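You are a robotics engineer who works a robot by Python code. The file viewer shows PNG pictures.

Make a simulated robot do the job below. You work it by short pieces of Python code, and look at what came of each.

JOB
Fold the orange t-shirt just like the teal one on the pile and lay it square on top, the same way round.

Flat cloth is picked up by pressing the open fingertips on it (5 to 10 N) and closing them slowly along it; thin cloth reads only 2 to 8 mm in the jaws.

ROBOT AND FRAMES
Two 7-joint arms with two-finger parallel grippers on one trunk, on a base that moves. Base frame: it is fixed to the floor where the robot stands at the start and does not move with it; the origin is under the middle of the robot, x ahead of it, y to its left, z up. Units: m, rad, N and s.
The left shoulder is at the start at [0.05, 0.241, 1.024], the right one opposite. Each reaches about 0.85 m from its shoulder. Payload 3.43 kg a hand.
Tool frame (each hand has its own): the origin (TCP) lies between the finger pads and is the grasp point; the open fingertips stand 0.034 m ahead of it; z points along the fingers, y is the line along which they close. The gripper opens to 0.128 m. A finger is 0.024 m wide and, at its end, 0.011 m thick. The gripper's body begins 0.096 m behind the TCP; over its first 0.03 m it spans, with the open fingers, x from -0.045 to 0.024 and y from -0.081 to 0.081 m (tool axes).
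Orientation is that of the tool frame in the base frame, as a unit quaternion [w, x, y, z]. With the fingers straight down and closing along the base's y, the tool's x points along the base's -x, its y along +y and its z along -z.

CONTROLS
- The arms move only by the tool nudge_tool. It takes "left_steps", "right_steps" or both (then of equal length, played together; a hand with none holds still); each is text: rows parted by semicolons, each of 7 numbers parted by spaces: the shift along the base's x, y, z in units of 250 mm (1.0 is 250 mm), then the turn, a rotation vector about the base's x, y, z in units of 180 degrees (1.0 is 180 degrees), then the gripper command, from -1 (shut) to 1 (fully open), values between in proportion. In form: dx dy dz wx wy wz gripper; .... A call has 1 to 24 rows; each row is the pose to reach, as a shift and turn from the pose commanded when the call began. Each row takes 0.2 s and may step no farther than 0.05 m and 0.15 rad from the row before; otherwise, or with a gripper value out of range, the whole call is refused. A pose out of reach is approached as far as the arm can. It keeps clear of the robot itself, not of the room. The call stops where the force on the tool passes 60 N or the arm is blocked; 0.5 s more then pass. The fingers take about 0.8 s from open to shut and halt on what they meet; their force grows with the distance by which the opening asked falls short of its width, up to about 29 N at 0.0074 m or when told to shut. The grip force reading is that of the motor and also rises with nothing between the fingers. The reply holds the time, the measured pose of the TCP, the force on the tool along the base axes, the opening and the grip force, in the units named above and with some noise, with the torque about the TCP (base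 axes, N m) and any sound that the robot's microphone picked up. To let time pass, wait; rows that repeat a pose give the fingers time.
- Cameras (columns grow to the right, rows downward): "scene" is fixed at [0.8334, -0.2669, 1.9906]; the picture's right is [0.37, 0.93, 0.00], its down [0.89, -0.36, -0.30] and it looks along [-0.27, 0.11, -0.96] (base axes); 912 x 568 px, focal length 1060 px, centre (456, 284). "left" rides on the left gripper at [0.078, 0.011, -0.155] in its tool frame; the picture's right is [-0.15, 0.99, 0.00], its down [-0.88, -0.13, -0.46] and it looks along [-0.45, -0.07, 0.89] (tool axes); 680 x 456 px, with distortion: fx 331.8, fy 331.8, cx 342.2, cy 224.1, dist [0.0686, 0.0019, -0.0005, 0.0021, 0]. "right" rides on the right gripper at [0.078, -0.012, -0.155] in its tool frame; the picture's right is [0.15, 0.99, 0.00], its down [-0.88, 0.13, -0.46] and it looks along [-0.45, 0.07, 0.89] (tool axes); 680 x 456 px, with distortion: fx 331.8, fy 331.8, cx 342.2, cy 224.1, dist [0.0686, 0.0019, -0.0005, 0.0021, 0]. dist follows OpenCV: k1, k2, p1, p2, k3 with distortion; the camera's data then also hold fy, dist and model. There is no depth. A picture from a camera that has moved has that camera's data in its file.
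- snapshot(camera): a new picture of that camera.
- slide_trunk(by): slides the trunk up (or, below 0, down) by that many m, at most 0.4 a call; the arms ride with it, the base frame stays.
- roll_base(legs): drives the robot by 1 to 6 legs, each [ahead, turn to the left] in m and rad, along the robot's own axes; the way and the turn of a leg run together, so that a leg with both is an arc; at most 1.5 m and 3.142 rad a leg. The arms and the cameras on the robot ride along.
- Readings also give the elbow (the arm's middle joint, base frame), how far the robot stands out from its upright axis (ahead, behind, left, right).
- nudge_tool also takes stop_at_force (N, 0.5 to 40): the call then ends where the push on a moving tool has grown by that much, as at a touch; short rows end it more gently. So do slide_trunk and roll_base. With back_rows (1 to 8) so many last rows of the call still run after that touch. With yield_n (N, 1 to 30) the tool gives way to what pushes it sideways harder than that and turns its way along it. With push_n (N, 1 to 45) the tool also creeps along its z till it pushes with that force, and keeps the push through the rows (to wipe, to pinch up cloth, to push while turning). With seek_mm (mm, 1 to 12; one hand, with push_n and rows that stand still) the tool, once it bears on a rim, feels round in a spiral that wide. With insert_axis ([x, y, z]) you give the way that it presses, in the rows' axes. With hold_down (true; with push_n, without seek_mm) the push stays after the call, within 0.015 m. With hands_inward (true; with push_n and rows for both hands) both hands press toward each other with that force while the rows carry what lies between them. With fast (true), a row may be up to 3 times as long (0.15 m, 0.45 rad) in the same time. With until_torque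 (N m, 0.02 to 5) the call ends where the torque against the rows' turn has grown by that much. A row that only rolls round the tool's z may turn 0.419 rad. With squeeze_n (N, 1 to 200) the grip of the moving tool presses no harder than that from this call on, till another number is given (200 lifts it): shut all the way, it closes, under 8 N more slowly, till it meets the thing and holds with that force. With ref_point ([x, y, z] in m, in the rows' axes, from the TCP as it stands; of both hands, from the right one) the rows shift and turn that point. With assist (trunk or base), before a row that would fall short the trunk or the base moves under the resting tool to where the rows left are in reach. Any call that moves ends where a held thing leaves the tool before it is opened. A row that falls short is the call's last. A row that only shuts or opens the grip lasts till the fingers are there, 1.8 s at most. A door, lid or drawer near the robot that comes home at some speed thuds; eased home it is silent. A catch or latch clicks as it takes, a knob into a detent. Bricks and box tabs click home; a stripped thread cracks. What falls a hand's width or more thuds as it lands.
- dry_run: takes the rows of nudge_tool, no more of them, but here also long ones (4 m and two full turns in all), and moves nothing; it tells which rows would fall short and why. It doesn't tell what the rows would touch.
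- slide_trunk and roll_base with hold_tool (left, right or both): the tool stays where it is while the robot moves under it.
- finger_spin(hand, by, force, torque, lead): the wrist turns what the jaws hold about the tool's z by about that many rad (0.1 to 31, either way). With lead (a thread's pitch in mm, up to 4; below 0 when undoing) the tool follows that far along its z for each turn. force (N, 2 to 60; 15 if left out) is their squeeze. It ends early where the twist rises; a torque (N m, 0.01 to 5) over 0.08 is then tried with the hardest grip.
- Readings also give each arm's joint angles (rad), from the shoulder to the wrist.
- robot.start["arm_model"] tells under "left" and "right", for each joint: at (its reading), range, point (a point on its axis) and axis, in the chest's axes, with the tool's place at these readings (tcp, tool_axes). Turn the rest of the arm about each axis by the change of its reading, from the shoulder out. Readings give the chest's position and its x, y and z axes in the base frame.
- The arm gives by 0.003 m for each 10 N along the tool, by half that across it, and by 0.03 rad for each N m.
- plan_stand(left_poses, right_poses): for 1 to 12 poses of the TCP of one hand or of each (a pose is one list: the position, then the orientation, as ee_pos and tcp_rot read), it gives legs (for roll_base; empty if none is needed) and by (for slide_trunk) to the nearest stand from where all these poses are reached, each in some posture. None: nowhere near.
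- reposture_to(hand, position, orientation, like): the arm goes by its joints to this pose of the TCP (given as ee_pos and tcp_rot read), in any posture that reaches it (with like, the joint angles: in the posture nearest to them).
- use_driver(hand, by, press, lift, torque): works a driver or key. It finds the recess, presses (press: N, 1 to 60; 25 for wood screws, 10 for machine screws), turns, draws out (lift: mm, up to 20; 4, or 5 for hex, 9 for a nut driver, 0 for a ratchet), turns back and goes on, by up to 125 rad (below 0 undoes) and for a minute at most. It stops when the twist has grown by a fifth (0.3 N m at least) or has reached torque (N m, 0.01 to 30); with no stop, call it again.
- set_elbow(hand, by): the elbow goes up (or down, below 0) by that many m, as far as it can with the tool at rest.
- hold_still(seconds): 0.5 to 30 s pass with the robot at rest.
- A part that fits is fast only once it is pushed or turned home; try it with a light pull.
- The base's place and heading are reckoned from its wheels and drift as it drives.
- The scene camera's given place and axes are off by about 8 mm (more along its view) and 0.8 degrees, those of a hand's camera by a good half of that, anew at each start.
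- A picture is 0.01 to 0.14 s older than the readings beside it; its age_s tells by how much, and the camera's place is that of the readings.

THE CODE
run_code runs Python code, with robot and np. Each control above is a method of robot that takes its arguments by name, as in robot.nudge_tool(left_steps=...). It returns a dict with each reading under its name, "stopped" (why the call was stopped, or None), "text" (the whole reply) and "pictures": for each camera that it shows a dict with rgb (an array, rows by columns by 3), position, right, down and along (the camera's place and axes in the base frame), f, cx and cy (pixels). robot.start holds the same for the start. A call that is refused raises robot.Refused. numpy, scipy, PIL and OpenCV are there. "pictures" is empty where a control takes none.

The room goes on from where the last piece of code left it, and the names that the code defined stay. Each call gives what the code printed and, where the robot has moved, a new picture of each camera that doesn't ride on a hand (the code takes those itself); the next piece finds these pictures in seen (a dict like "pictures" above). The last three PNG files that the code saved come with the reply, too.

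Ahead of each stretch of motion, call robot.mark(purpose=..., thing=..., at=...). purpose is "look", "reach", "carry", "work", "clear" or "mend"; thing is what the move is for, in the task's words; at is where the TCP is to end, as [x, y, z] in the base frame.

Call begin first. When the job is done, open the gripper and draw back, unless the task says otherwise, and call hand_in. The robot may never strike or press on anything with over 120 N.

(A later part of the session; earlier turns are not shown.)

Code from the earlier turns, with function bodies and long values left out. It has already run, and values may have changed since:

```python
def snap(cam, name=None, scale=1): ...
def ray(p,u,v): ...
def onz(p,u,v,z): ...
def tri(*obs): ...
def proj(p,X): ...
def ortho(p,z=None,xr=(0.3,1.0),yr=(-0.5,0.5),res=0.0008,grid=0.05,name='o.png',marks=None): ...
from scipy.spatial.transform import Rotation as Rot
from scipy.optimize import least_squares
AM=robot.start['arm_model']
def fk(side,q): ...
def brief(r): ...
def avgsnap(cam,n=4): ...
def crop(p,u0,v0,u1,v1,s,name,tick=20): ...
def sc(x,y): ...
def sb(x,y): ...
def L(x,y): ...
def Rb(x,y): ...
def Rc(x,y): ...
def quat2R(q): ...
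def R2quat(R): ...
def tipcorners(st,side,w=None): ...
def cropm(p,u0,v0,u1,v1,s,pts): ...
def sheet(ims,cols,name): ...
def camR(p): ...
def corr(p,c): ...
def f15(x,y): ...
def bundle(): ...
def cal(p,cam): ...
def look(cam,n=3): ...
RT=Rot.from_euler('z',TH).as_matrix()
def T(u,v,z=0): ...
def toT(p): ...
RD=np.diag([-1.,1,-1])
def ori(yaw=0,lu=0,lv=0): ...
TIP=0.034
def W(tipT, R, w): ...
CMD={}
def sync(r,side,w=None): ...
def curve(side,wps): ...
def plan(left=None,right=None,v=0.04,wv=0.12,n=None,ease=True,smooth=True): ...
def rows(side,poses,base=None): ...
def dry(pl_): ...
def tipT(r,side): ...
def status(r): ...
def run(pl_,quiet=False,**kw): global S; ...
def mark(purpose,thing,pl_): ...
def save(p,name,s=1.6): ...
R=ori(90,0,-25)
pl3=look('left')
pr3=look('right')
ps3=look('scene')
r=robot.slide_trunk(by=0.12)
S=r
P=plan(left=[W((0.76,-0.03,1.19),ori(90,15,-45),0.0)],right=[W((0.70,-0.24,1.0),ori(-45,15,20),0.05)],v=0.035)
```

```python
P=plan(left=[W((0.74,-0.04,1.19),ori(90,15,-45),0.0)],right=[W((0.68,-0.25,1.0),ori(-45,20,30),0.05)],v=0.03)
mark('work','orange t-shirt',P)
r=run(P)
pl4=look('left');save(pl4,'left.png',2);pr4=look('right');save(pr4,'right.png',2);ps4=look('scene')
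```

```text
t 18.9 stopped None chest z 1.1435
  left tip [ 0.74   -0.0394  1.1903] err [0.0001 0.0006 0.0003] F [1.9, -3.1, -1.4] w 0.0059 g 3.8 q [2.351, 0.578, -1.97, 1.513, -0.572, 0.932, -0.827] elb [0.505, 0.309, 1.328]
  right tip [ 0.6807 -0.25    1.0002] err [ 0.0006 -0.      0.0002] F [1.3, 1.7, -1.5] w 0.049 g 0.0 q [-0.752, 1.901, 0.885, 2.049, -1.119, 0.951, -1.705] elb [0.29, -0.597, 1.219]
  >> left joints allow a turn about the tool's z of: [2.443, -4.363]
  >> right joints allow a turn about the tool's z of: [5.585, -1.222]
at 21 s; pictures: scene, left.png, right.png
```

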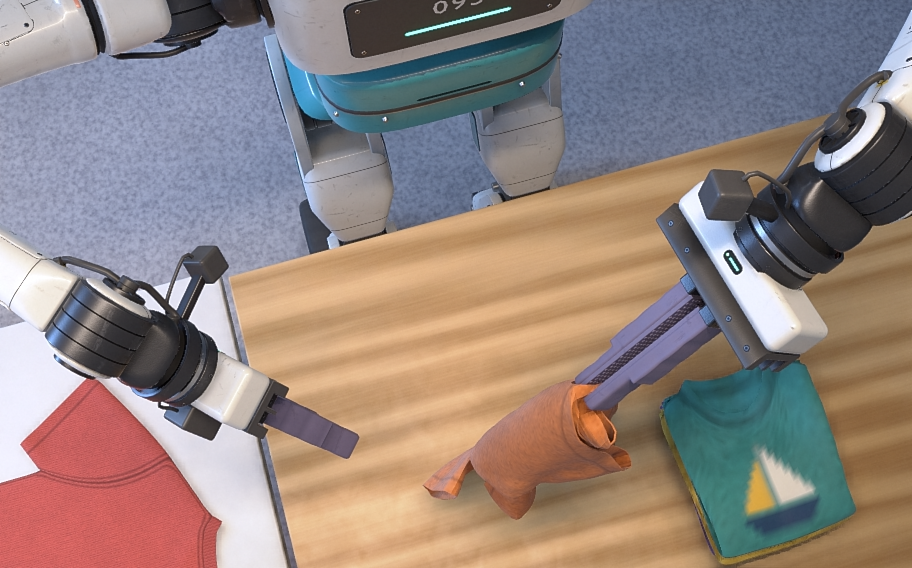

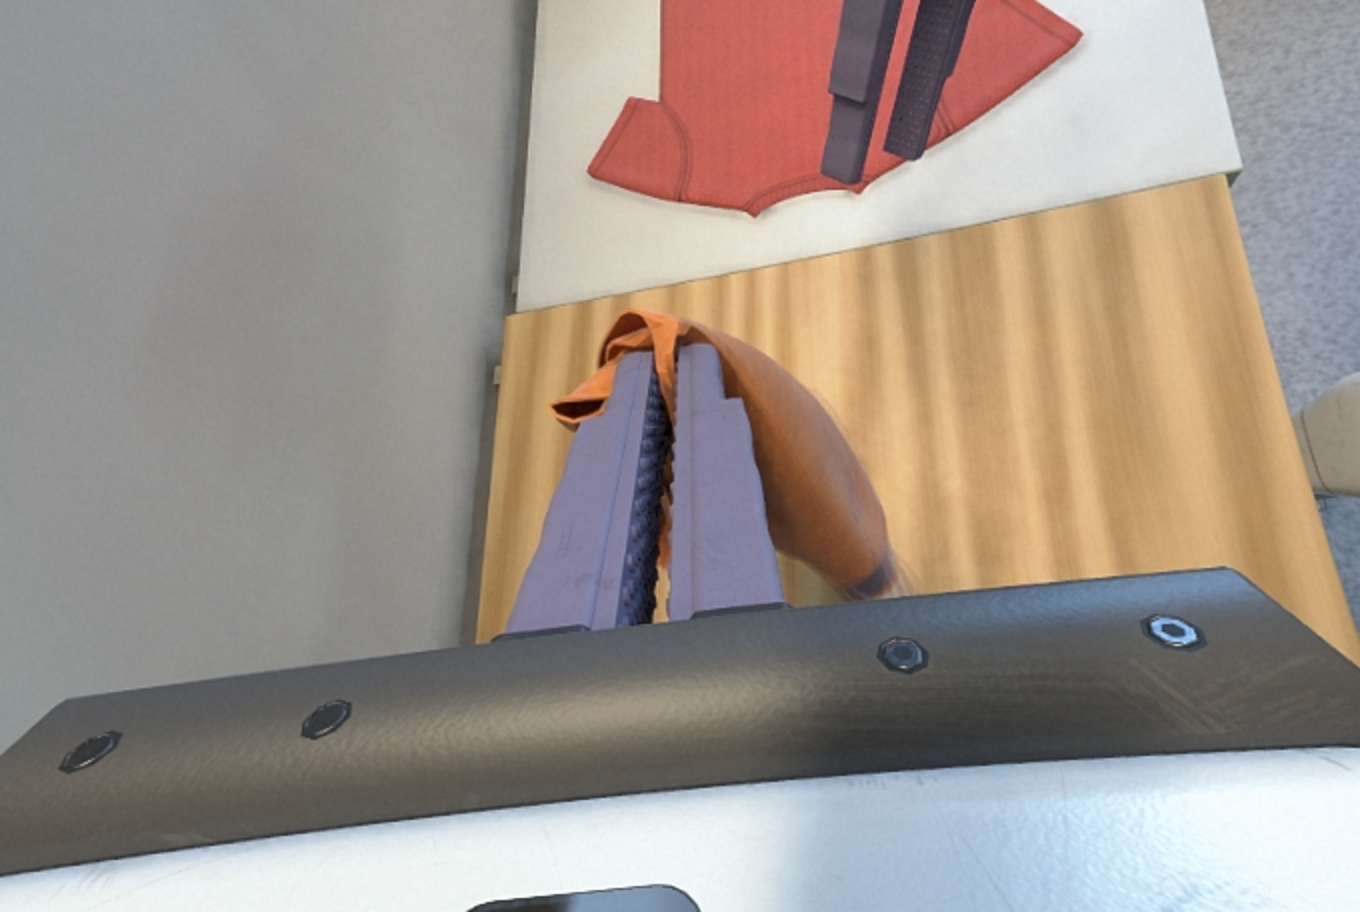

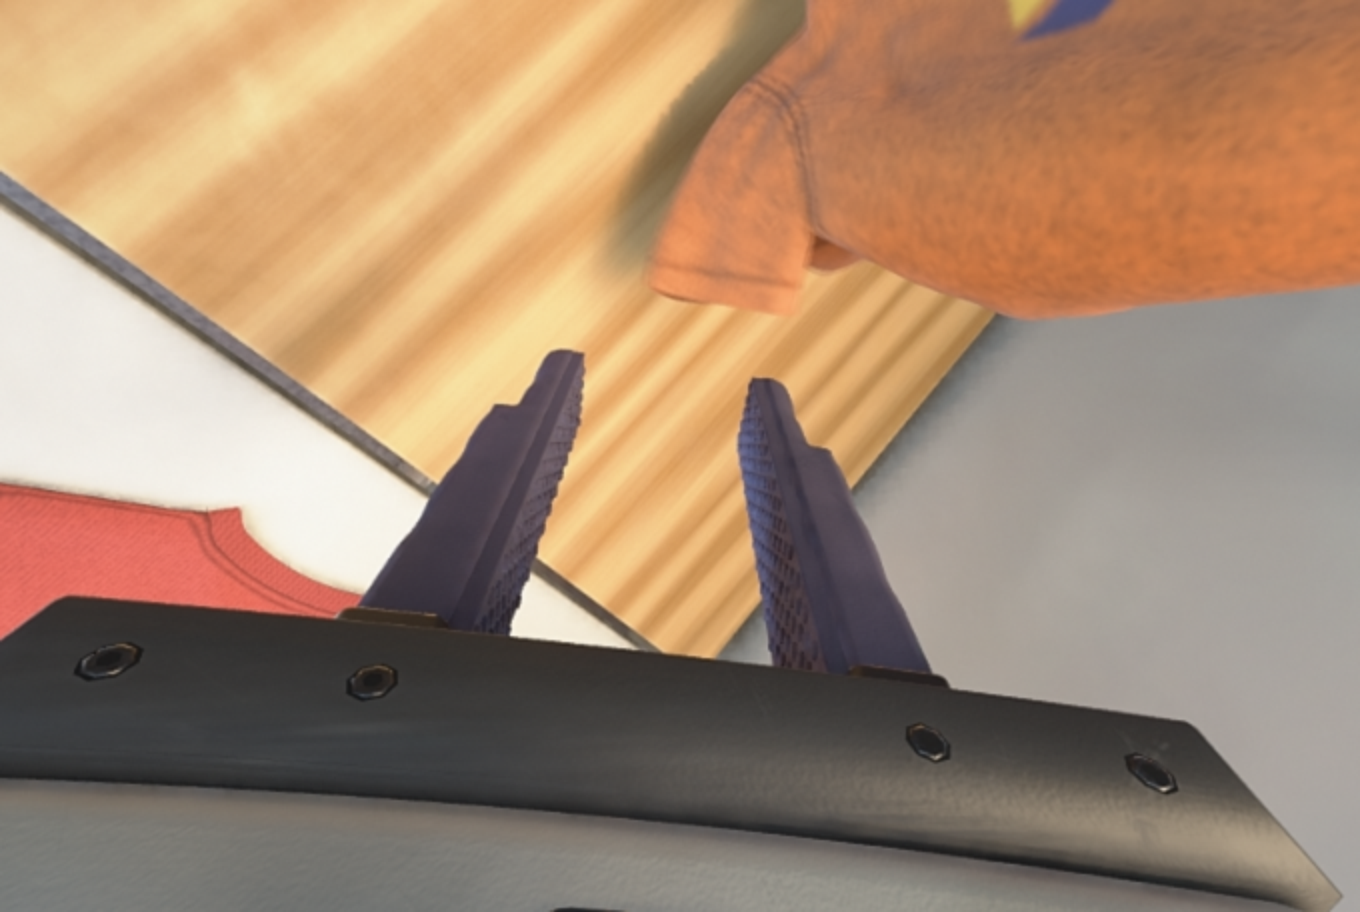

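```python
pl4=look('left',1);pr4=look('right',1);ps4=look('scene',1)
crop(ps4,410,360,660,540,5,'a.png',10);crop(pl4,250,140,470,310,5,'b.png',10);crop(pr4,300,0,680,190,3.5,'c.png',20)
```

```text
at 23 s; pictures: a.png, b.png, c.png
```

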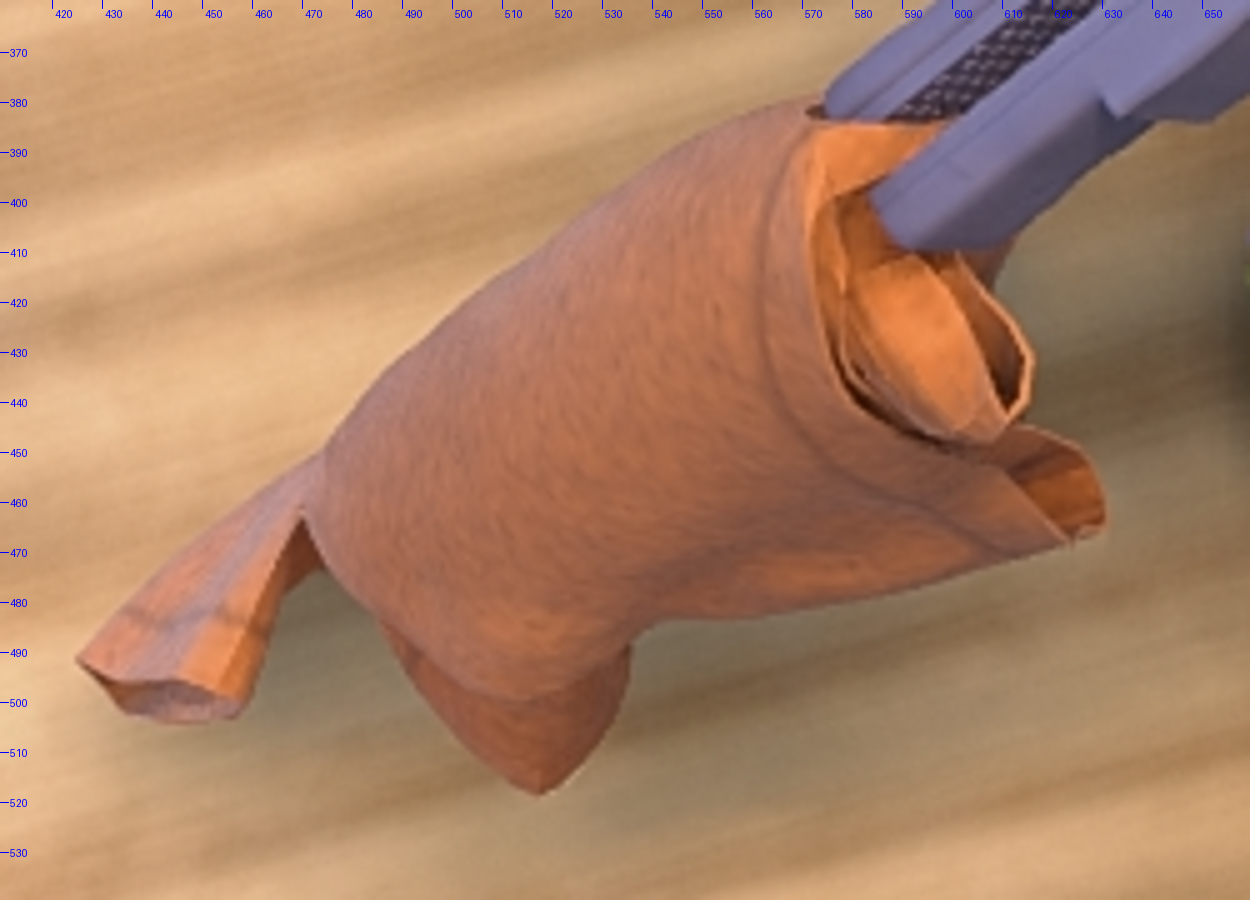

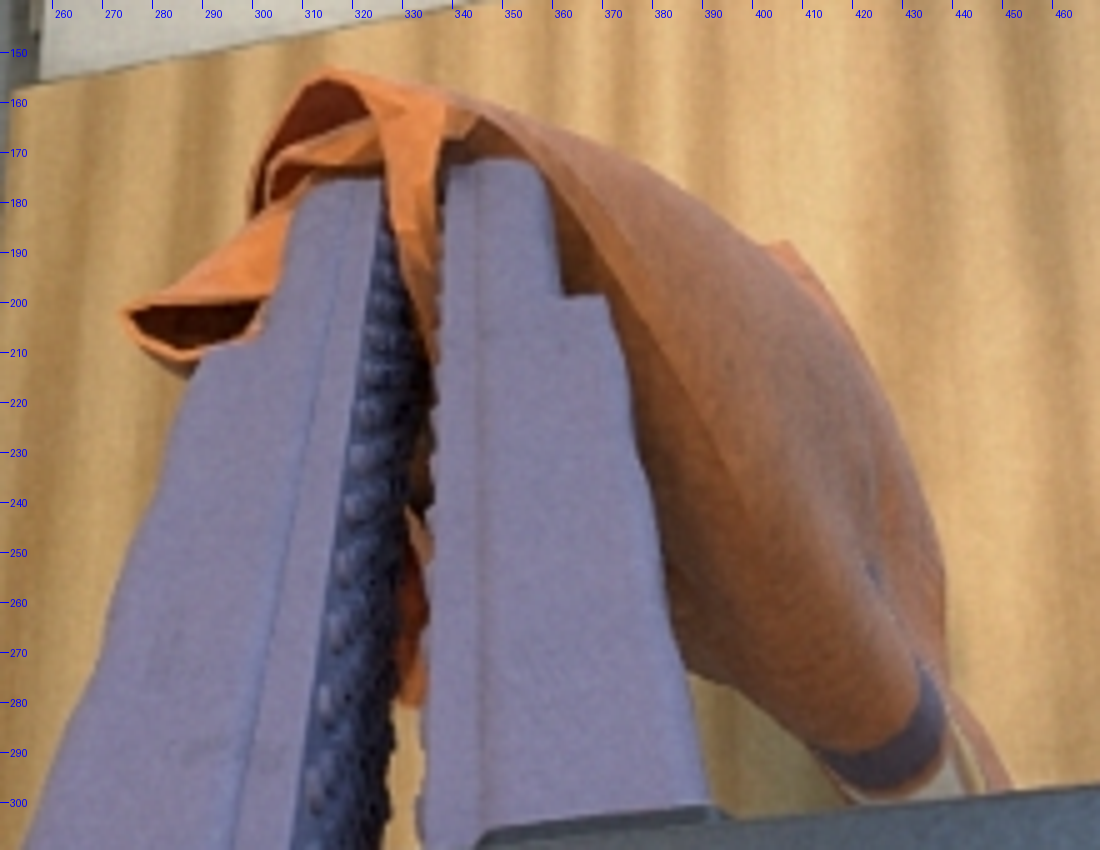

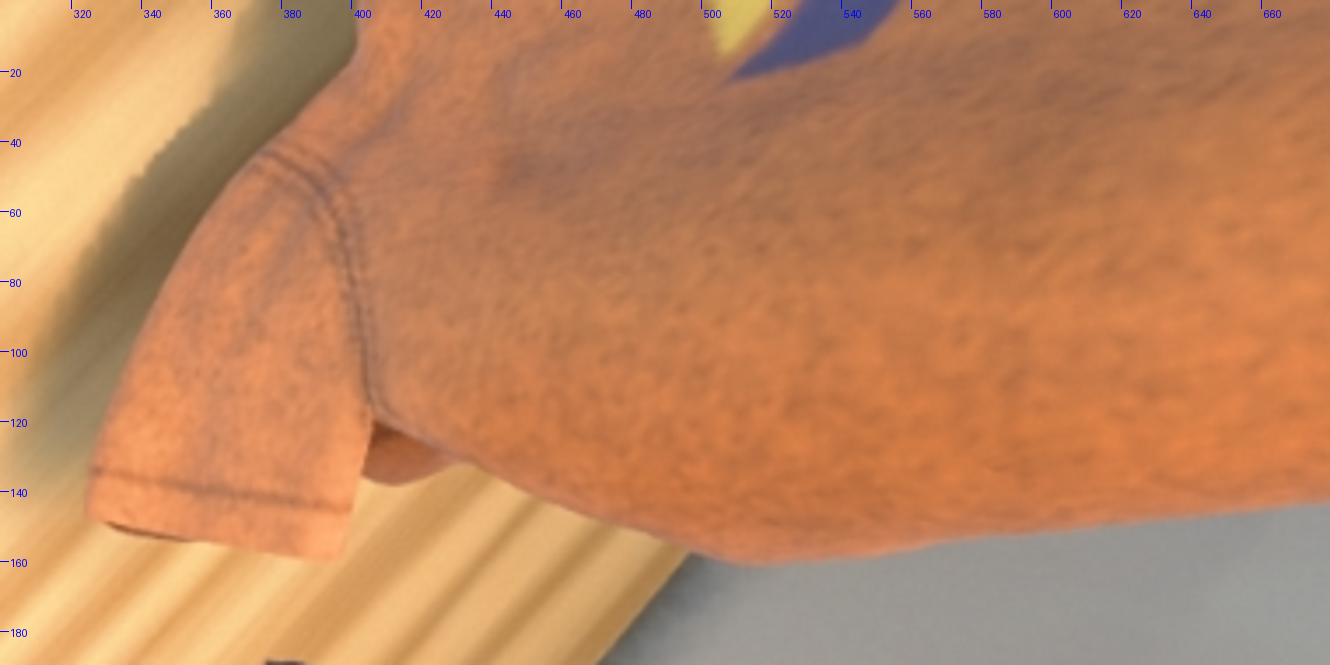

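```python
tip=T(*tipT(S,'left'))
for z in (0.92,0.96,1.0,1.04,1.08):
    X=onz(ps4,625,467.5,z); print(z,toT(X),np.linalg.norm(X-tip),proj(pl4,X).round(),proj(pr4,X).round())
print('sleeve',toT(tri((ps4,425,491.5),(pr4,324,147))[0]),tri((ps4,425,491.5),(pr4,324,147))[1])
print('armpit',toT(tri((ps4,470.5,462),(pr4,406,119))[0]))
print('loop',toT(tri((ps4,609,446),(pl4,274,202))[0]))
ims=[]
for i in range(6):
    r=robot.snapshot(camera='scene'); p=r['pictures']['scene']; print(r.get('time_s'),end=' ')
    ims.append(cropm(p,410,370,650,530,2.2,[]))
sheet(ims,3,'a.png')
```

```text
0.92 [0.7822 0.0203 0.92  ] 0.27998590334629486 [377. 314.] [498.  55.]
0.96 [0.785  0.0127 0.96  ] 0.24033767448304813 [367. 306.] [531.  61.]
1.0 [0.7878 0.0051 1.    ] 0.20115641918501834 [355. 297.] [572.  68.]
1.04 [ 0.7906 -0.0026  1.04  ] 0.16277969063399314 [341. 287.] [622.  75.]
1.08 [ 0.7934 -0.0102  1.08  ] 0.12594509076021465 [324. 274.] [685.  85.]
sleeve [ 0.7415 -0.1788  0.8483] [0.0007090311663927574, 0.000709031166392862]
armpit [ 0.7351 -0.128   0.9326]
loop [ 0.7821 -0.0387  1.193 ]
None None None None None None
at 23 s; pictures: a.png
```

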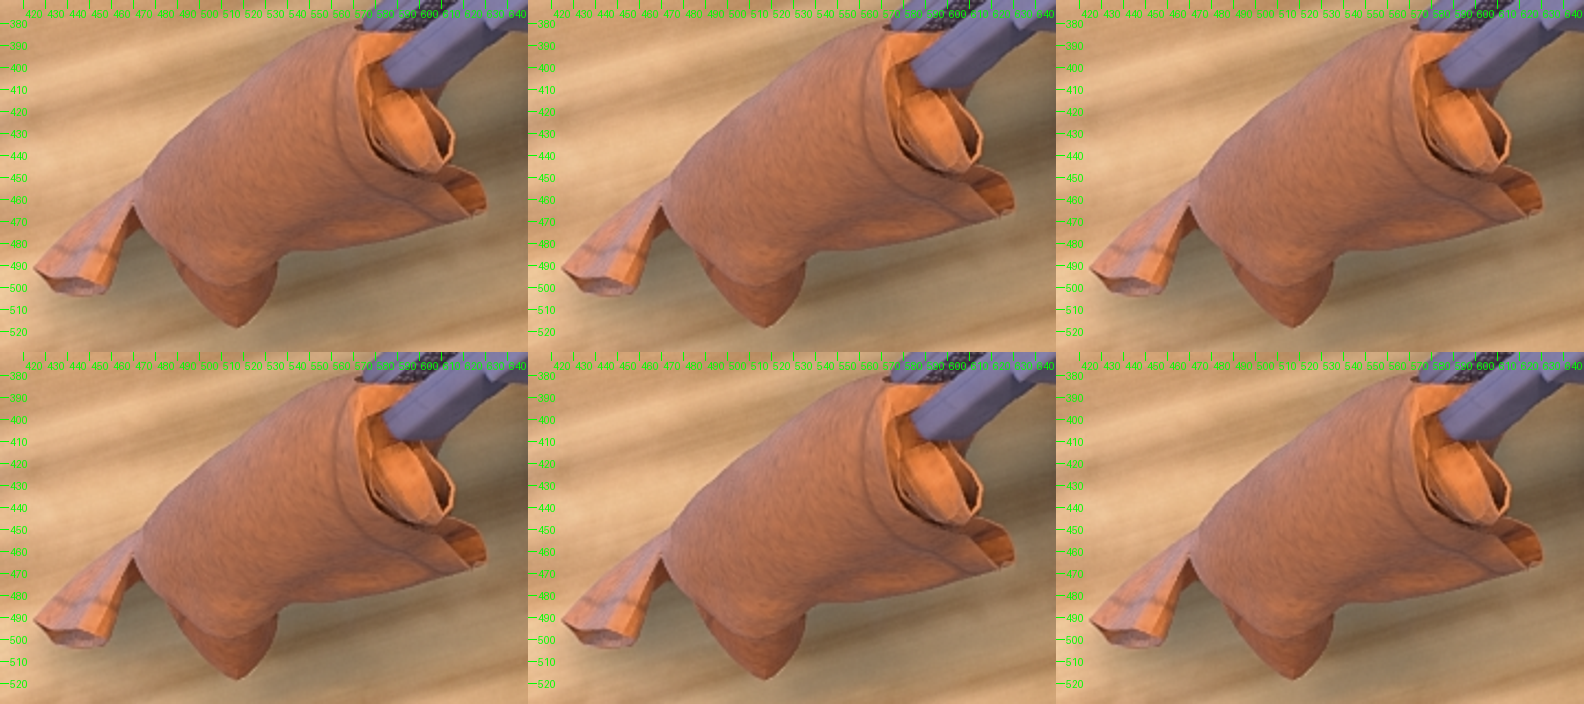

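```python
def ori2(h,p,roll=180):
    return RT@Rot.from_euler('z',h,degrees=True).as_matrix()@Rot.from_euler('y',-p,degrees=True).as_matrix()@Rot.from_euler('z',roll,degrees=True).as_matrix()@RD
P=plan(left=[W((0.62,0.0,1.21),ori(-15,5,-22),0.0)],right=[W((0.70,-0.17,1.09),ori2(125,50),0.06)],v=0.03,wv=0.11)
d=dry(P)
```

```text
21 rows: right hand would fall short: row 20, 21 (row 20: joint 1, 2 at its end (1 is at the shoulder); short by 0.007 m and 0.052 rad; another posture of the arm reaches the last pose; with assist the robot looks for a place from which the rows are in reach)
at 23 s; pictures: scene
```

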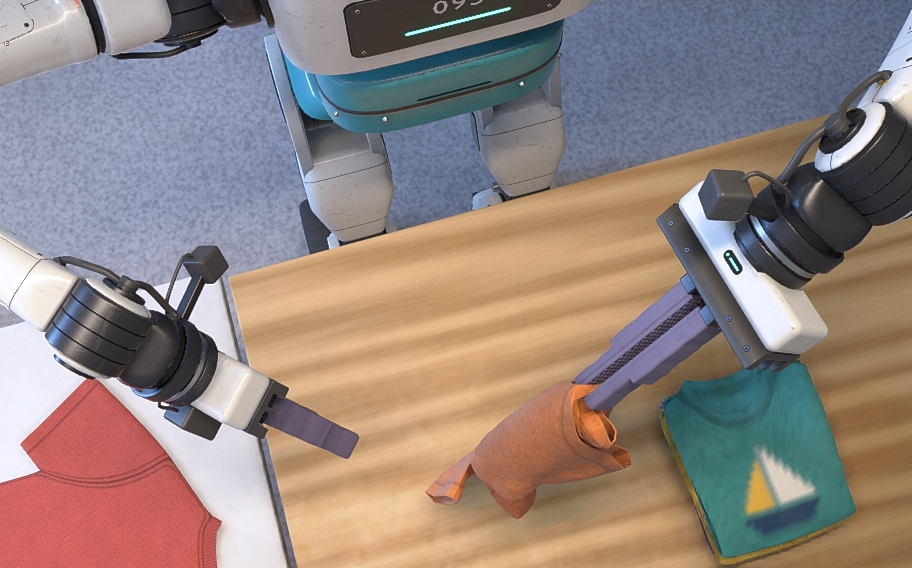

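```python
def chest(): return np.array(S['chest position']),np.array(S['chest axes']).T
def ik(side,p,R,q0,reg=0.003):
    c,A=chest(); pc=A.T@(p-c); Rc=A.T@R
    lo,hi=np.array(AM[side]['range']).T
    def f(q):
        P_,R_,_=fk(side,q); return np.r_[(P_-pc),0.3*Rot.from_matrix(R_@Rc.T).as_rotvec(),reg*(q-q0)]
    s=least_squares(f,np.clip(q0,lo+1e-3,hi-1e-3),bounds=(lo,hi)); 
    return s.x,np.linalg.norm(s.fun[:6]),np.minimum(s.x-lo,hi-s.x).min(),toT(c+A@fk(side,s.x)[2][3])
print(S['chest axes'],S['right_joint angles'],S['left_joint angles'])
rng=np.random.default_rng(0)
tp=W((0.70,-0.17,1.09),ori2(125,50),0.06)
lo,hi=np.array(AM['right']['range']).T
sol=[]
for i in range(40):
    q,e,m,el=ik('right',tp[0],tp[1],rng.uniform(lo,hi),reg=0.0005)
    if e<0.002: sol.append((q,m,el))
for q,m,el in sorted(sol,key=lambda s:s[0][0]): print(q.round(2),round(m,2),el.round(2))
```

```text
[[0.9934, -0.1146, 0.0], [0.1146, 0.9934, 0.0], [0.0, 0.0, 1.0]] [-0.752, 1.901, 0.885, 2.049, -1.119, 0.951, -1.705] [2.351, 0.578, -1.97, 1.513, -0.572, 0.932, -0.827]
[ 1.62  0.51 -1.17  0.88 -0.87  2.01 -1.47] 0.0 [ 0.54 -0.41  1.16]
[ 1.62  0.51 -1.17  0.88 -0.87  2.01 -1.47] 0.0 [ 0.54 -0.41  1.16]
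[ 1.62  0.51 -1.17  0.88  2.27 -2.01  1.67] 0.0 [ 0.54 -0.41  1.17]
[ 1.62  0.51 -1.17  0.88  2.27 -2.01  1.67] 0.0 [ 0.54 -0.41  1.17]
[ 1.62  0.51 -1.17  0.88  2.27 -2.01  1.67] 0.0 [ 0.54 -0.41  1.17]
[ 1.62  0.51 -1.17  0.88  2.27 -2.01  1.67] 0.0 [ 0.54 -0.41  1.17]
[ 1.62  0.51 -1.18  0.88 -0.87  2.01 -1.47] 0.0 [ 0.54 -0.41  1.17]
[ 1.63  0.52 -1.2   0.88 -0.85  2.   -1.47] 0.01 [ 0.54 -0.41  1.17]
[ 1.63  0.52 -1.2   0.88 -0.85  2.   -1.48] 0.01 [ 0.54 -0.41  1.17]
[ 1.7   0.53 -1.37  0.88  2.4  -1.95  1.62] 0.05 [ 0.54 -0.42  1.18]
[ 1.71  0.54 -1.4   0.88  2.43 -1.95  1.61] 0.06 [ 0.54 -0.42  1.19]
[ 1.85  0.54 -1.74  0.88 -0.49  1.87 -1.64] 0.13 [ 0.53 -0.42  1.22]
[ 2.11  0.41 -2.44  0.88  0.01  1.81 -1.92] 0.13 [ 0.52 -0.39  1.28]
at 23 s; pictures: none, as the robot has not moved
```

```python
q0=np.array(S['right_joint angles']); c,A=chest()
for tip_,h,p_ in [((0.70,-0.17,1.09),125,50),((0.68,-0.2,1.08),110,50),((0.66,-0.25,1.08),90,45)]:
    tp=W(tip_,ori2(h,p_),0.06)
    q1,e,m,el=ik('right',tp[0],tp[1],np.array([1.95,0.6,-1.9,1.1,-0.4,1.7,-1.64]))
    print(q1.round(2),round(e,4),round(m,2),el.round(2))
    for t in np.linspace(0,1,7):
        P_,R_,pts=fk('right',q0+(q1-q0)*t); print('   ',toT(c+A@(P_+R_[:,2]*TIP)).round(2),toT(c+A@pts[3]).round(2))
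```

```text
[ 1.92  0.52 -1.89  0.88 -0.38  1.85 -1.7 ] 0.0 0.16 [ 0.53 -0.41  1.23]
    [ 0.68 -0.25  1.  ] [ 0.35 -0.56  1.22]
    [ 0.68 -0.36  1.  ] [ 0.29 -0.58  1.18]
    [ 0.68 -0.38  0.97] [ 0.29 -0.58  1.11]
    [ 0.68 -0.32  0.96] [ 0.34 -0.56  1.05]
    [ 0.69 -0.23  0.98] [ 0.43 -0.52  1.06]
    [ 0.69 -0.18  1.02] [ 0.5  -0.47  1.12]
    [ 0.7  -0.17  1.09] [ 0.53 -0.41  1.23]
[ 2.01  0.84 -1.94  1.29 -0.41  1.57 -1.5 ] 0.0 0.44 [ 0.47 -0.49  1.23]
    [ 0.68 -0.25  1.  ] [ 0.35 -0.56  1.22]
    [ 0.68 -0.34  1.  ] [ 0.3  -0.58  1.19]
    [ 0.67 -0.36  1.  ] [ 0.29 -0.58  1.14]
    [ 0.68 -0.31  1.  ] [ 0.32 -0.58  1.1 ]
    [ 0.68 -0.25  1.01] [ 0.38 -0.56  1.09]
    [ 0.68 -0.2   1.04] [ 0.44 -0.53  1.14]
    [ 0.68 -0.2   1.08] [ 0.47 -0.49  1.23]
[ 2.18  1.16 -1.95  1.64 -0.62  1.38 -1.14] 0.0001 0.61 [ 0.39 -0.55  1.22]
    [ 0.68 -0.25  1.  ] [ 0.35 -0.56  1.22]
    [ 0.68 -0.33  1.01] [ 0.3  -0.58  1.21]
    [ 0.67 -0.35  1.02] [ 0.28 -0.58  1.17]
    [ 0.67 -0.33  1.02] [ 0.29 -0.58  1.14]
    [ 0.67 -0.28  1.03] [ 0.33 -0.58  1.13]
    [ 0.66 -0.25  1.05] [ 0.37 -0.57  1.16]
    [ 0.66 -0.25  1.08] [ 0.39 -0.55  1.22]
at 23 s; pictures: none, as the robot has not moved
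```

```python
P=plan(left=[W((0.62,0.0,1.21),ori(-15,5,-22),0.0)],v=0.03,wv=0.12)
mark('work','orange t-shirt',P)
r=run(P)
tp=W((0.68,-0.2,1.08),ori2(110,50),0.05)
robot.mark(purpose='reach',thing='second hem corner of the orange t-shirt',at=[float(x) for x in tp[0].round(3)])
r=robot.reposture_to(hand='right',position=[float(x) for x in tp[0]],orientation=[float(x) for x in R2quat(tp[1])],like=[2.01,0.84,-1.94,1.29,-0.41,1.57,-1.5]); S=r
CMD['right']=tp; status(r)
pl5=look('left',1);save(pl5,'left.png',2);pr5=look('right',1);save(pr5,'right.png',2);ps5=look('scene',1)
```

```text
t 26.9 stopped None chest z 1.1434
  left tip [0.6208 0.0005 1.2104] err [0.0009 0.0003 0.0004] F [1.4, 0.2, -1.0] w 0.0058 g 2.7 q [2.368, 0.522, -1.614, 1.529, -0.785, 1.55, -2.26] elb [0.501, 0.292, 1.342]
  right tip [ 0.6808 -0.2501  1.0001] err [ 0.0007 -0.0001  0.0001] F [1.2, 1.2, -1.5] w 0.049 g 0.0 q [-0.752, 1.901, 0.887, 2.049, -1.119, 0.953, -1.707] elb [0.29, -0.597, 1.219]
  >> left joints allow a turn about the tool's z of: [0.873, -5.76]
t 32.4 stopped None chest z 1.1441
  left tip [0.6206 0.     1.2103] err [ 0.0007 -0.0001  0.0003] F [0.3, -0.5, -2.3] w 0.0058 g 3.3 q [2.365, 0.522, -1.611, 1.531, -0.787, 1.548, -2.255] elb [0.501, 0.292, 1.342]
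  right tip [ 0.6809 -0.1999  1.0798] err [ 0.001  -0.     -0.0003] F [2.3, 1.6, -1.4] w 0.049 g 0.1 q [1.95, 0.846, -1.836, 1.285, -0.466, 1.588, -1.461] elb [0.415, -0.542, 1.221]
at 32 s; pictures: scene, left.png, right.png
```

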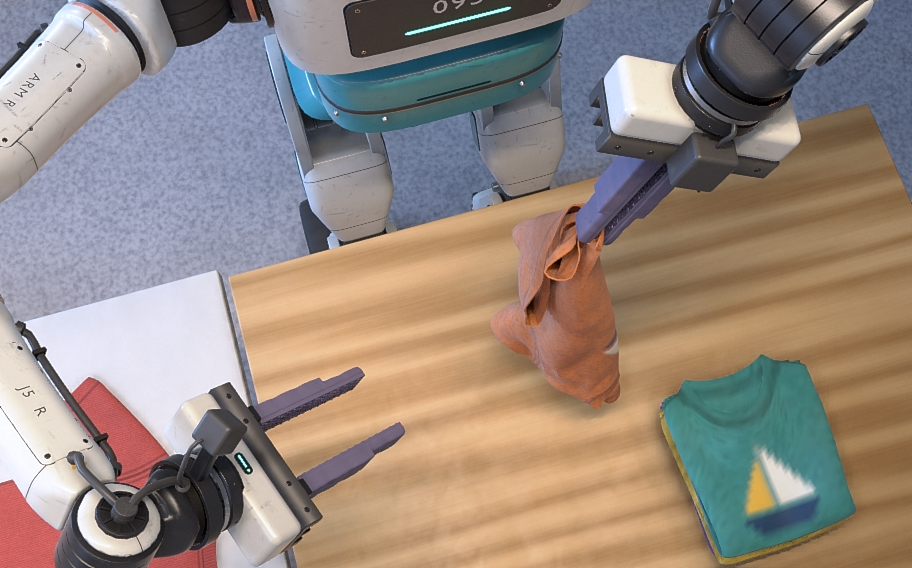

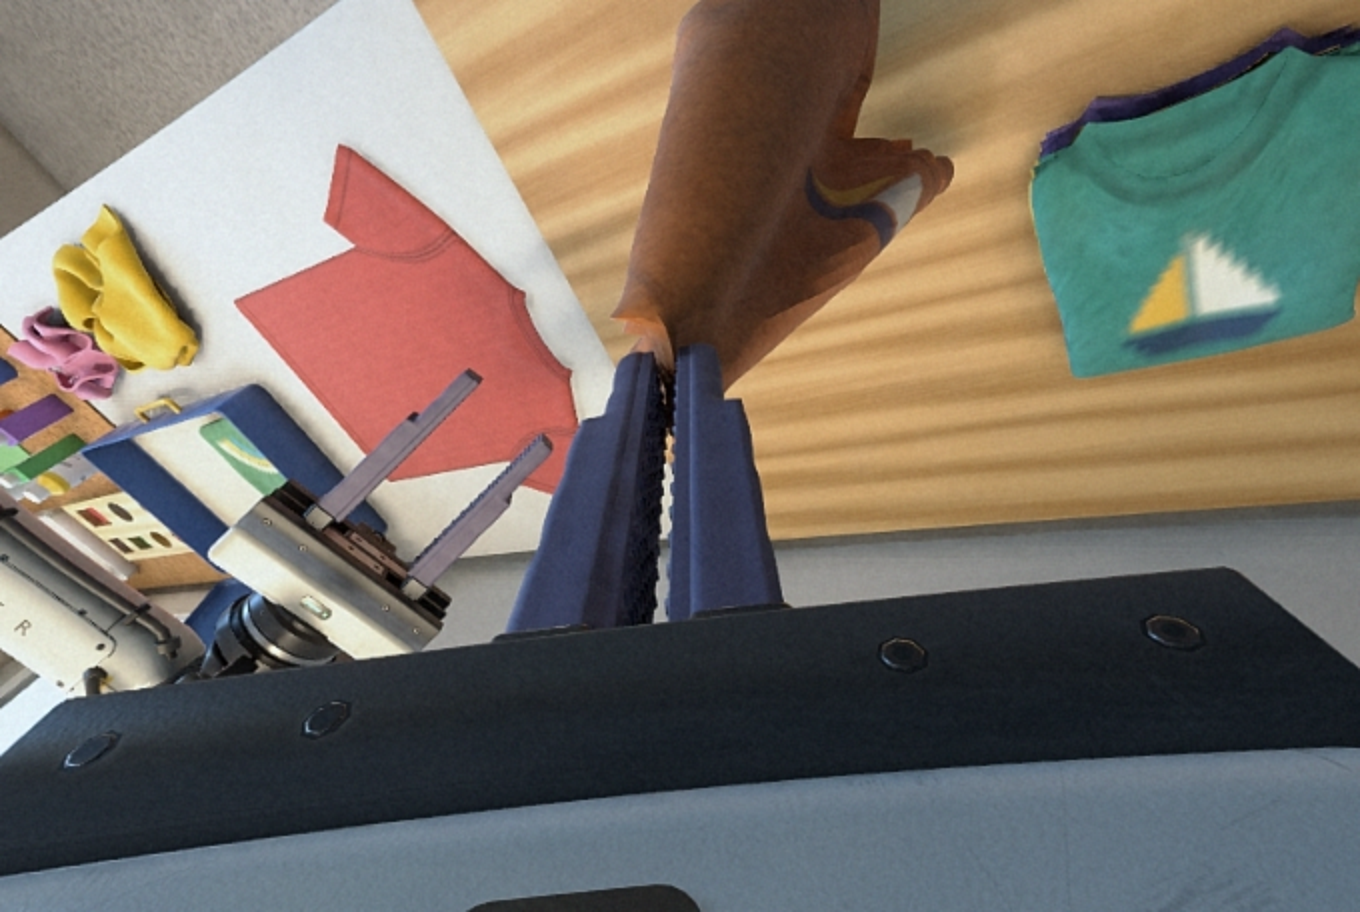

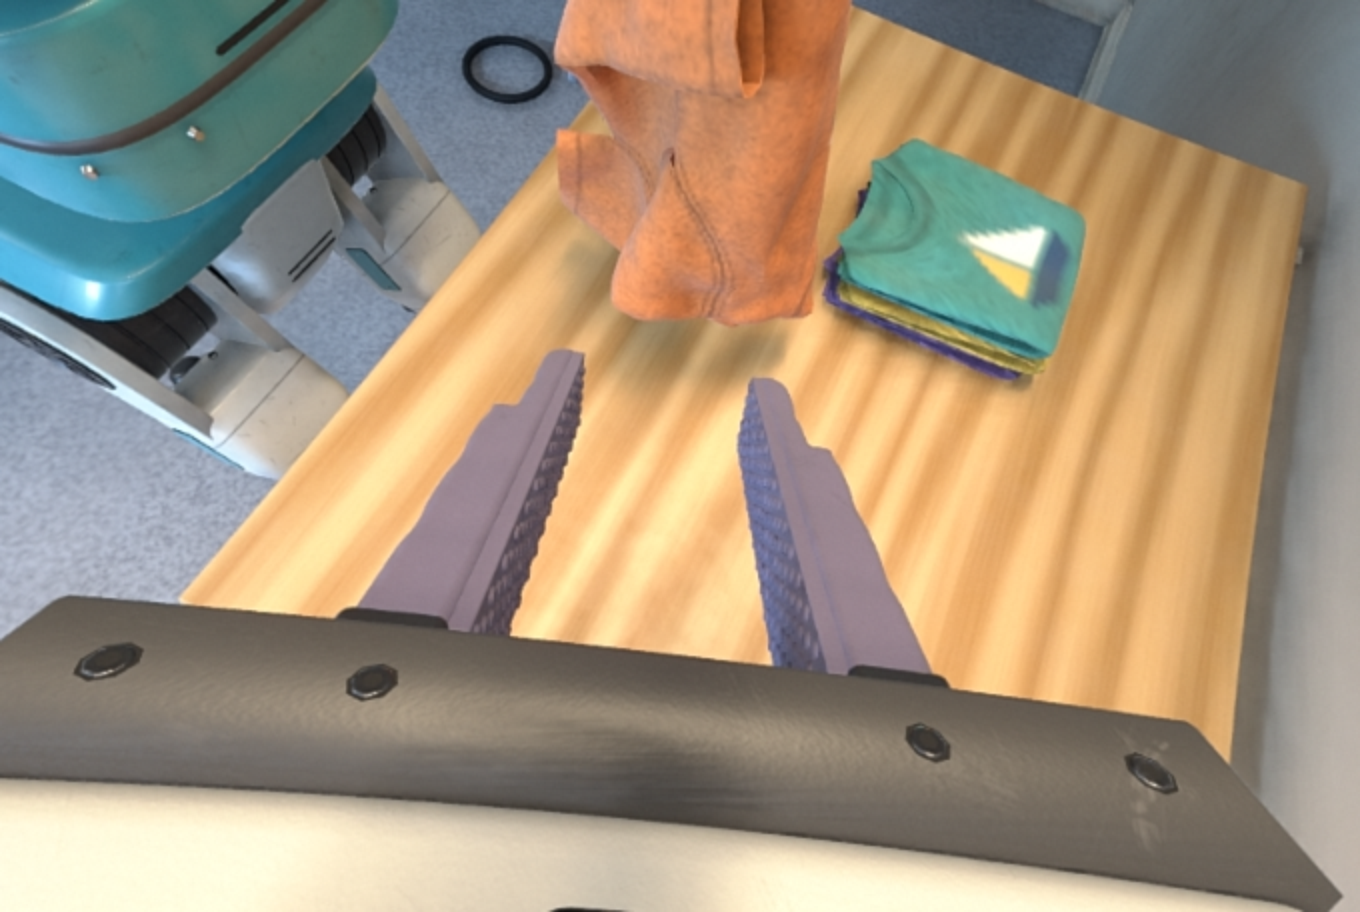

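```python
pr5=look('right',3);ps5=look('scene',3)
crop(ps5,480,190,640,420,5,'a.png',10);crop(pr5,260,0,440,175,6,'b.png',10)
```

```text
at 32 s; pictures: a.png, b.png
```

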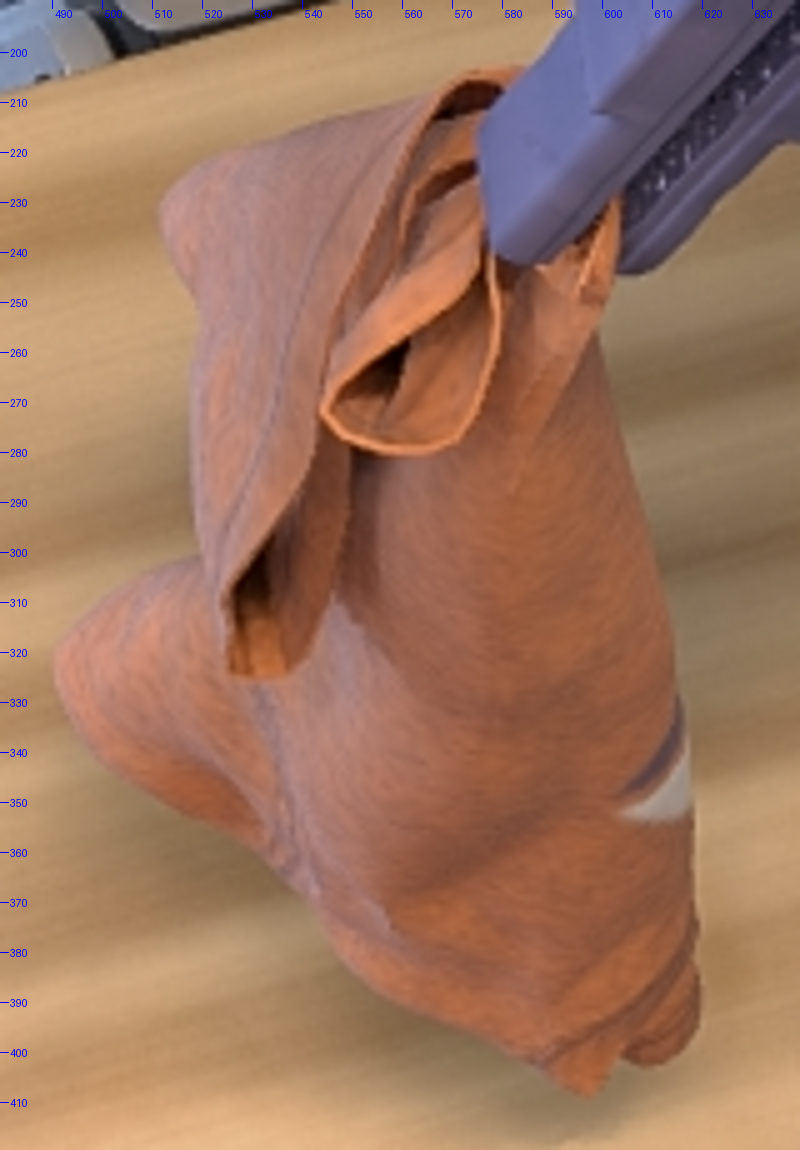

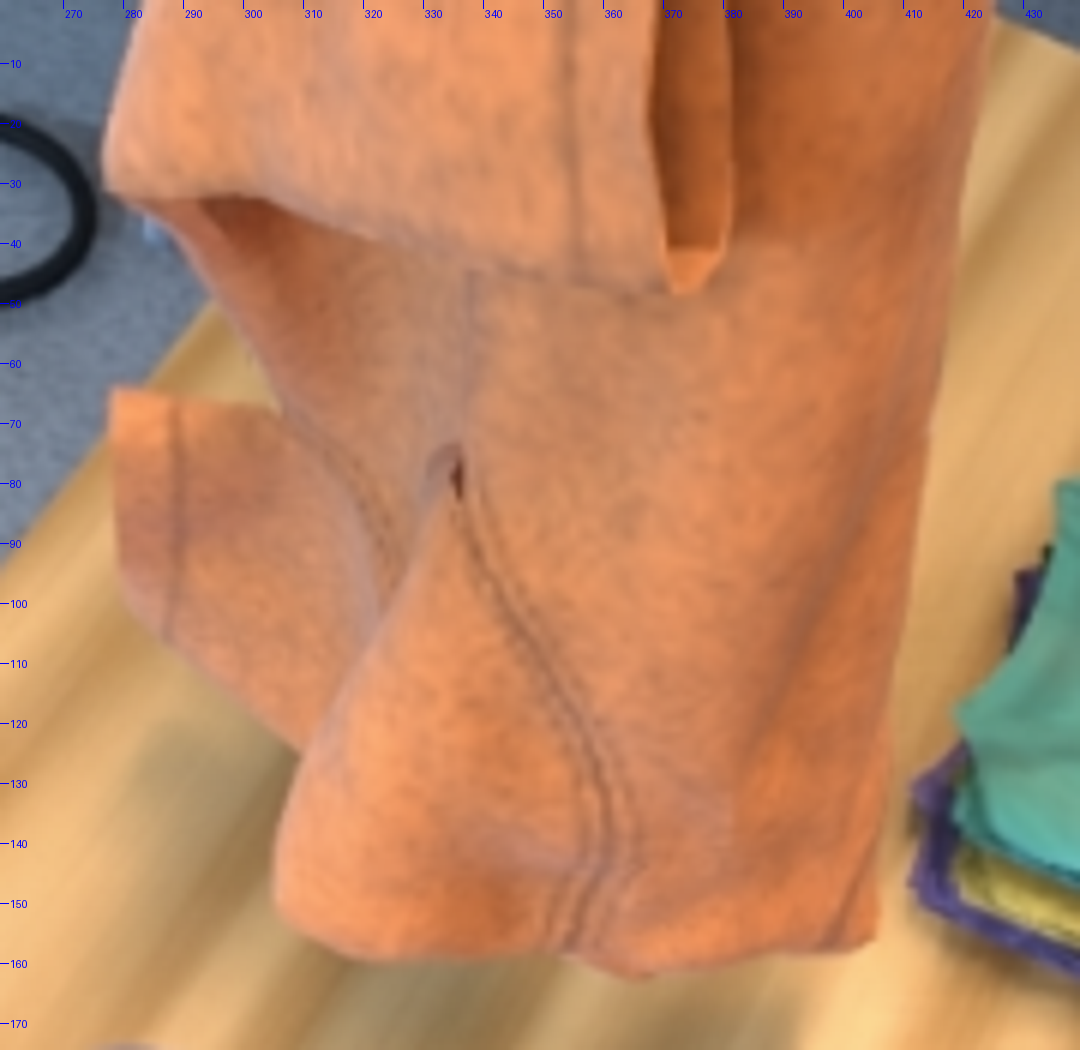

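```python
tip=T(*tipT(S,'left'))
def tT(*obs):
    X,e=tri(*obs); return toT(X).round(4),np.round(e,4)
for uv in [(525.5,323.5),(524,312),(531,325),(537,324)]:
    print(uv,tT((ps5,*uv),(pr5,372,48)),tT((ps5,*uv),(pr5,370.5,41)),tT((ps5,*uv),(pr5,380,41)))
print('bulge',tT((ps5,512,232),(pr5,277,28)))
print('sleeve',tT((ps5,490,322),(pr5,305,148)))
print('collar',tT((ps5,598,408),(pr5,405,156)))
for uv in [(544,272),(565,280),(579,255),(540,285),(549,290),(545,305)]:
    print(uv,[ (z,toT(onz(ps5,*uv,z)).round(3).tolist(),proj(pr5,onz(ps5,*uv,z)).round().tolist()) for z in (1.04,1.08,1.2)])
```

```text
(525.5, 323.5) (array([ 0.6453, -0.0512,  1.0643]), array([0.0004, 0.0004])) (array([ 0.6448, -0.0521,  1.07  ]), array([0.0014, 0.0014])) (array([ 0.6493, -0.0526,  1.0743]), array([0.002, 0.002]))
(524, 312) (array([ 0.6397, -0.049 ,  1.0633]), array([0.0055, 0.0055])) (array([ 0.6392, -0.0498,  1.0689]), array([0.0036, 0.0036])) (array([ 0.6438, -0.0505,  1.0736]), array([0.007, 0.007]))
(531, 325) (array([ 0.6456, -0.0463,  1.0601]), array([0.0011, 0.0011])) (array([ 0.6451, -0.0473,  1.066 ]), array([0.003, 0.003])) (array([ 0.6495, -0.0477,  1.0702]), array([0.0005, 0.0005]))
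(537, 324) (array([ 0.6445, -0.04  ,  1.0548]), array([0.0017, 0.0017])) (array([ 0.644 , -0.0411,  1.0609]), array([0.0035, 0.0035])) (array([ 0.6486, -0.0416,  1.0653]), array([0., 0.]))
bulge (array([ 0.5436, -0.0308,  1.0235]), array([0.0012, 0.0012]))
sleeve (array([ 0.5942, -0.0642,  0.9044]), array([0.0019, 0.0019]))
collar (array([0.7107, 0.0239, 0.8626]), array([0.0007, 0.0007]))
(544, 272) [(1.04, [0.597, -0.016, 1.04], [335.0, 26.0]), (1.08, [0.608, -0.023, 1.08], [348.0, -10.0]), (1.2, [0.641, -0.044, 1.2], [434.0, -260.0])]
(565, 280) [(1.04, [0.61, 0.0, 1.04], [355.0, 21.0]), (1.08, [0.62, -0.007, 1.08], [369.0, -15.0]), (1.2, [0.651, -0.031, 1.2], [468.0, -263.0])]
(579, 255) [(1.04, [0.59, 0.021, 1.04], [345.0, 0.0]), (1.08, [0.601, 0.012, 1.08], [359.0, -38.0]), (1.2, [0.635, -0.014, 1.2], [447.0, -290.0])]
(540, 285) [(1.04, [0.608, -0.024, 1.04], [342.0, 36.0]), (1.08, [0.618, -0.03, 1.08], [356.0, 0.0]), (1.2, [0.65, -0.05, 1.2], [449.0, -246.0])]
(549, 290) [(1.04, [0.615, -0.017, 1.04], [352.0, 35.0]), (1.08, [0.625, -0.024, 1.08], [366.0, -1.0]), (1.2, [0.656, -0.045, 1.2], [466.0, -246.0])]
(545, 305) [(1.04, [0.628, -0.025, 1.04], [360.0, 46.0]), (1.08, [0.637, -0.032, 1.08], [376.0, 11.0]), (1.2, [0.666, -0.052, 1.2], [484.0, -230.0])]
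at 32 s; pictures: none, as the robot has not moved
```

```python
Rl=Rot.from_euler('z',-30,degrees=True).as_matrix()
RL=ori(-45,5,-22)
Rr=ori2(132,62)
appr=toT(Rr[:,2])
Bp=np.array([0.617,-0.055,1.072])
P=plan(left=[W((0.62,0.0,1.21),RL,0.0)],right=[W(Bp-0.05*appr,Rr,0.05)],v=0.02,wv=0.07)
d=dry(P)
for k in (0.05,-0.025):
    tp=W(Bp-k*appr,Rr,0.05); print(ik('right',tp[0],tp[1],np.array(S['right_joint angles'])))
```

```text
10 rows: every row is in reach
(array([ 1.7936,  0.4973, -1.728 ,  1.0717, -0.2927,  1.7505, -1.6098]), np.float64(4.249387391714957e-05), np.float64(0.25661032063746636), array([ 0.5413, -0.4063,  1.2033]))
(array([ 1.7627,  0.534 , -1.7402,  1.3561, -0.3116,  1.4984, -1.5703]), np.float64(1.1262915500553014e-05), np.float64(0.5087295458424375), array([ 0.538 , -0.4166,  1.1935]))
at 32 s; pictures: scene
```

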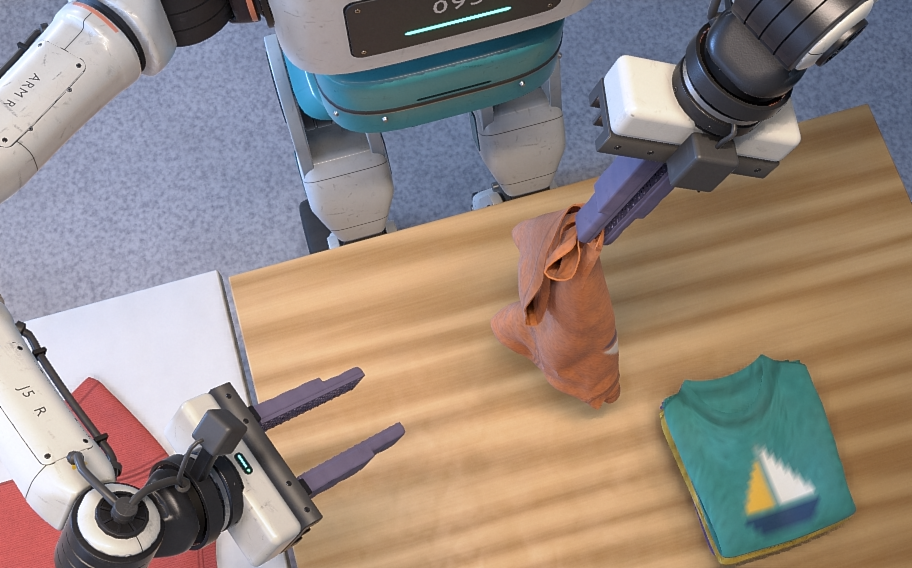

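```python
P={'right':P['right'],'left':P['left']}
mark('reach','second hem corner of the orange t-shirt',P)
r=run(P)
```

```text
t 34.8 stopped None chest z 1.1445
  left tip [0.6202 0.0001 1.2097] err [ 0.0002 -0.     -0.0003] F [0.2, -1.3, -1.7] w 0.0058 g 2.9 q [2.299, 0.525, -1.515, 1.539, -0.852, 1.587, -2.735] elb [0.513, 0.292, 1.33]
  right tip [ 0.6471 -0.087   1.0954] err [ 0.0006  0.0008 -0.    ] F [5.0, -1.1, -1.4] w 0.049 g 0.1 q [1.796, 0.49, -1.733, 1.063, -0.291, 1.754, -1.614] elb [0.496, -0.46, 1.204]
  >> left joints allow a turn about the tool's z of: [0.349, -6.283]
  >> right joints allow a turn about the tool's z of: [4.887, -1.571]
at 35 s; pictures: scene
```

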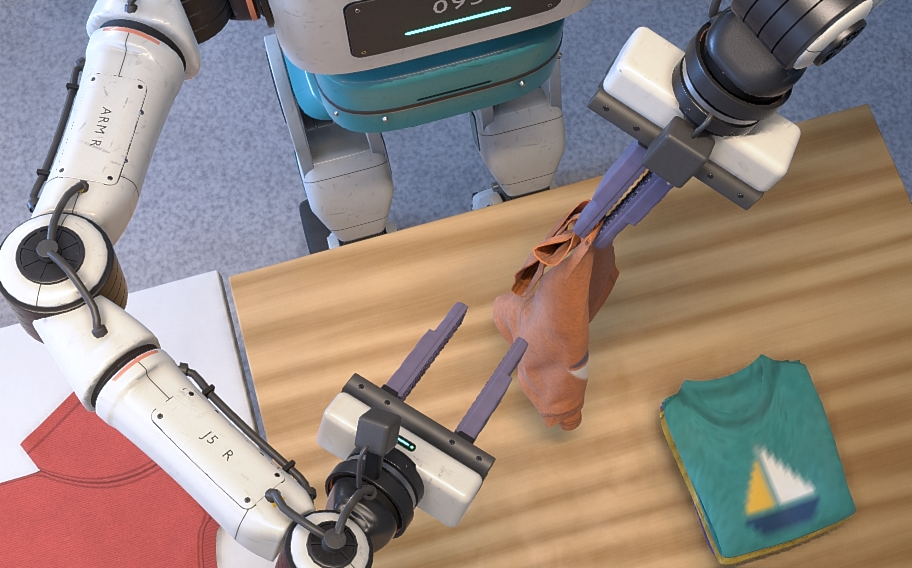

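```python
pr6=look('right',1);ps6=look('scene',1)
crop(ps6,440,180,640,420,5,'a.png',10);crop(pr6,220,0,480,260,4,'b.png',10)
```

```text
at 36 s; pictures: a.png, b.png
```

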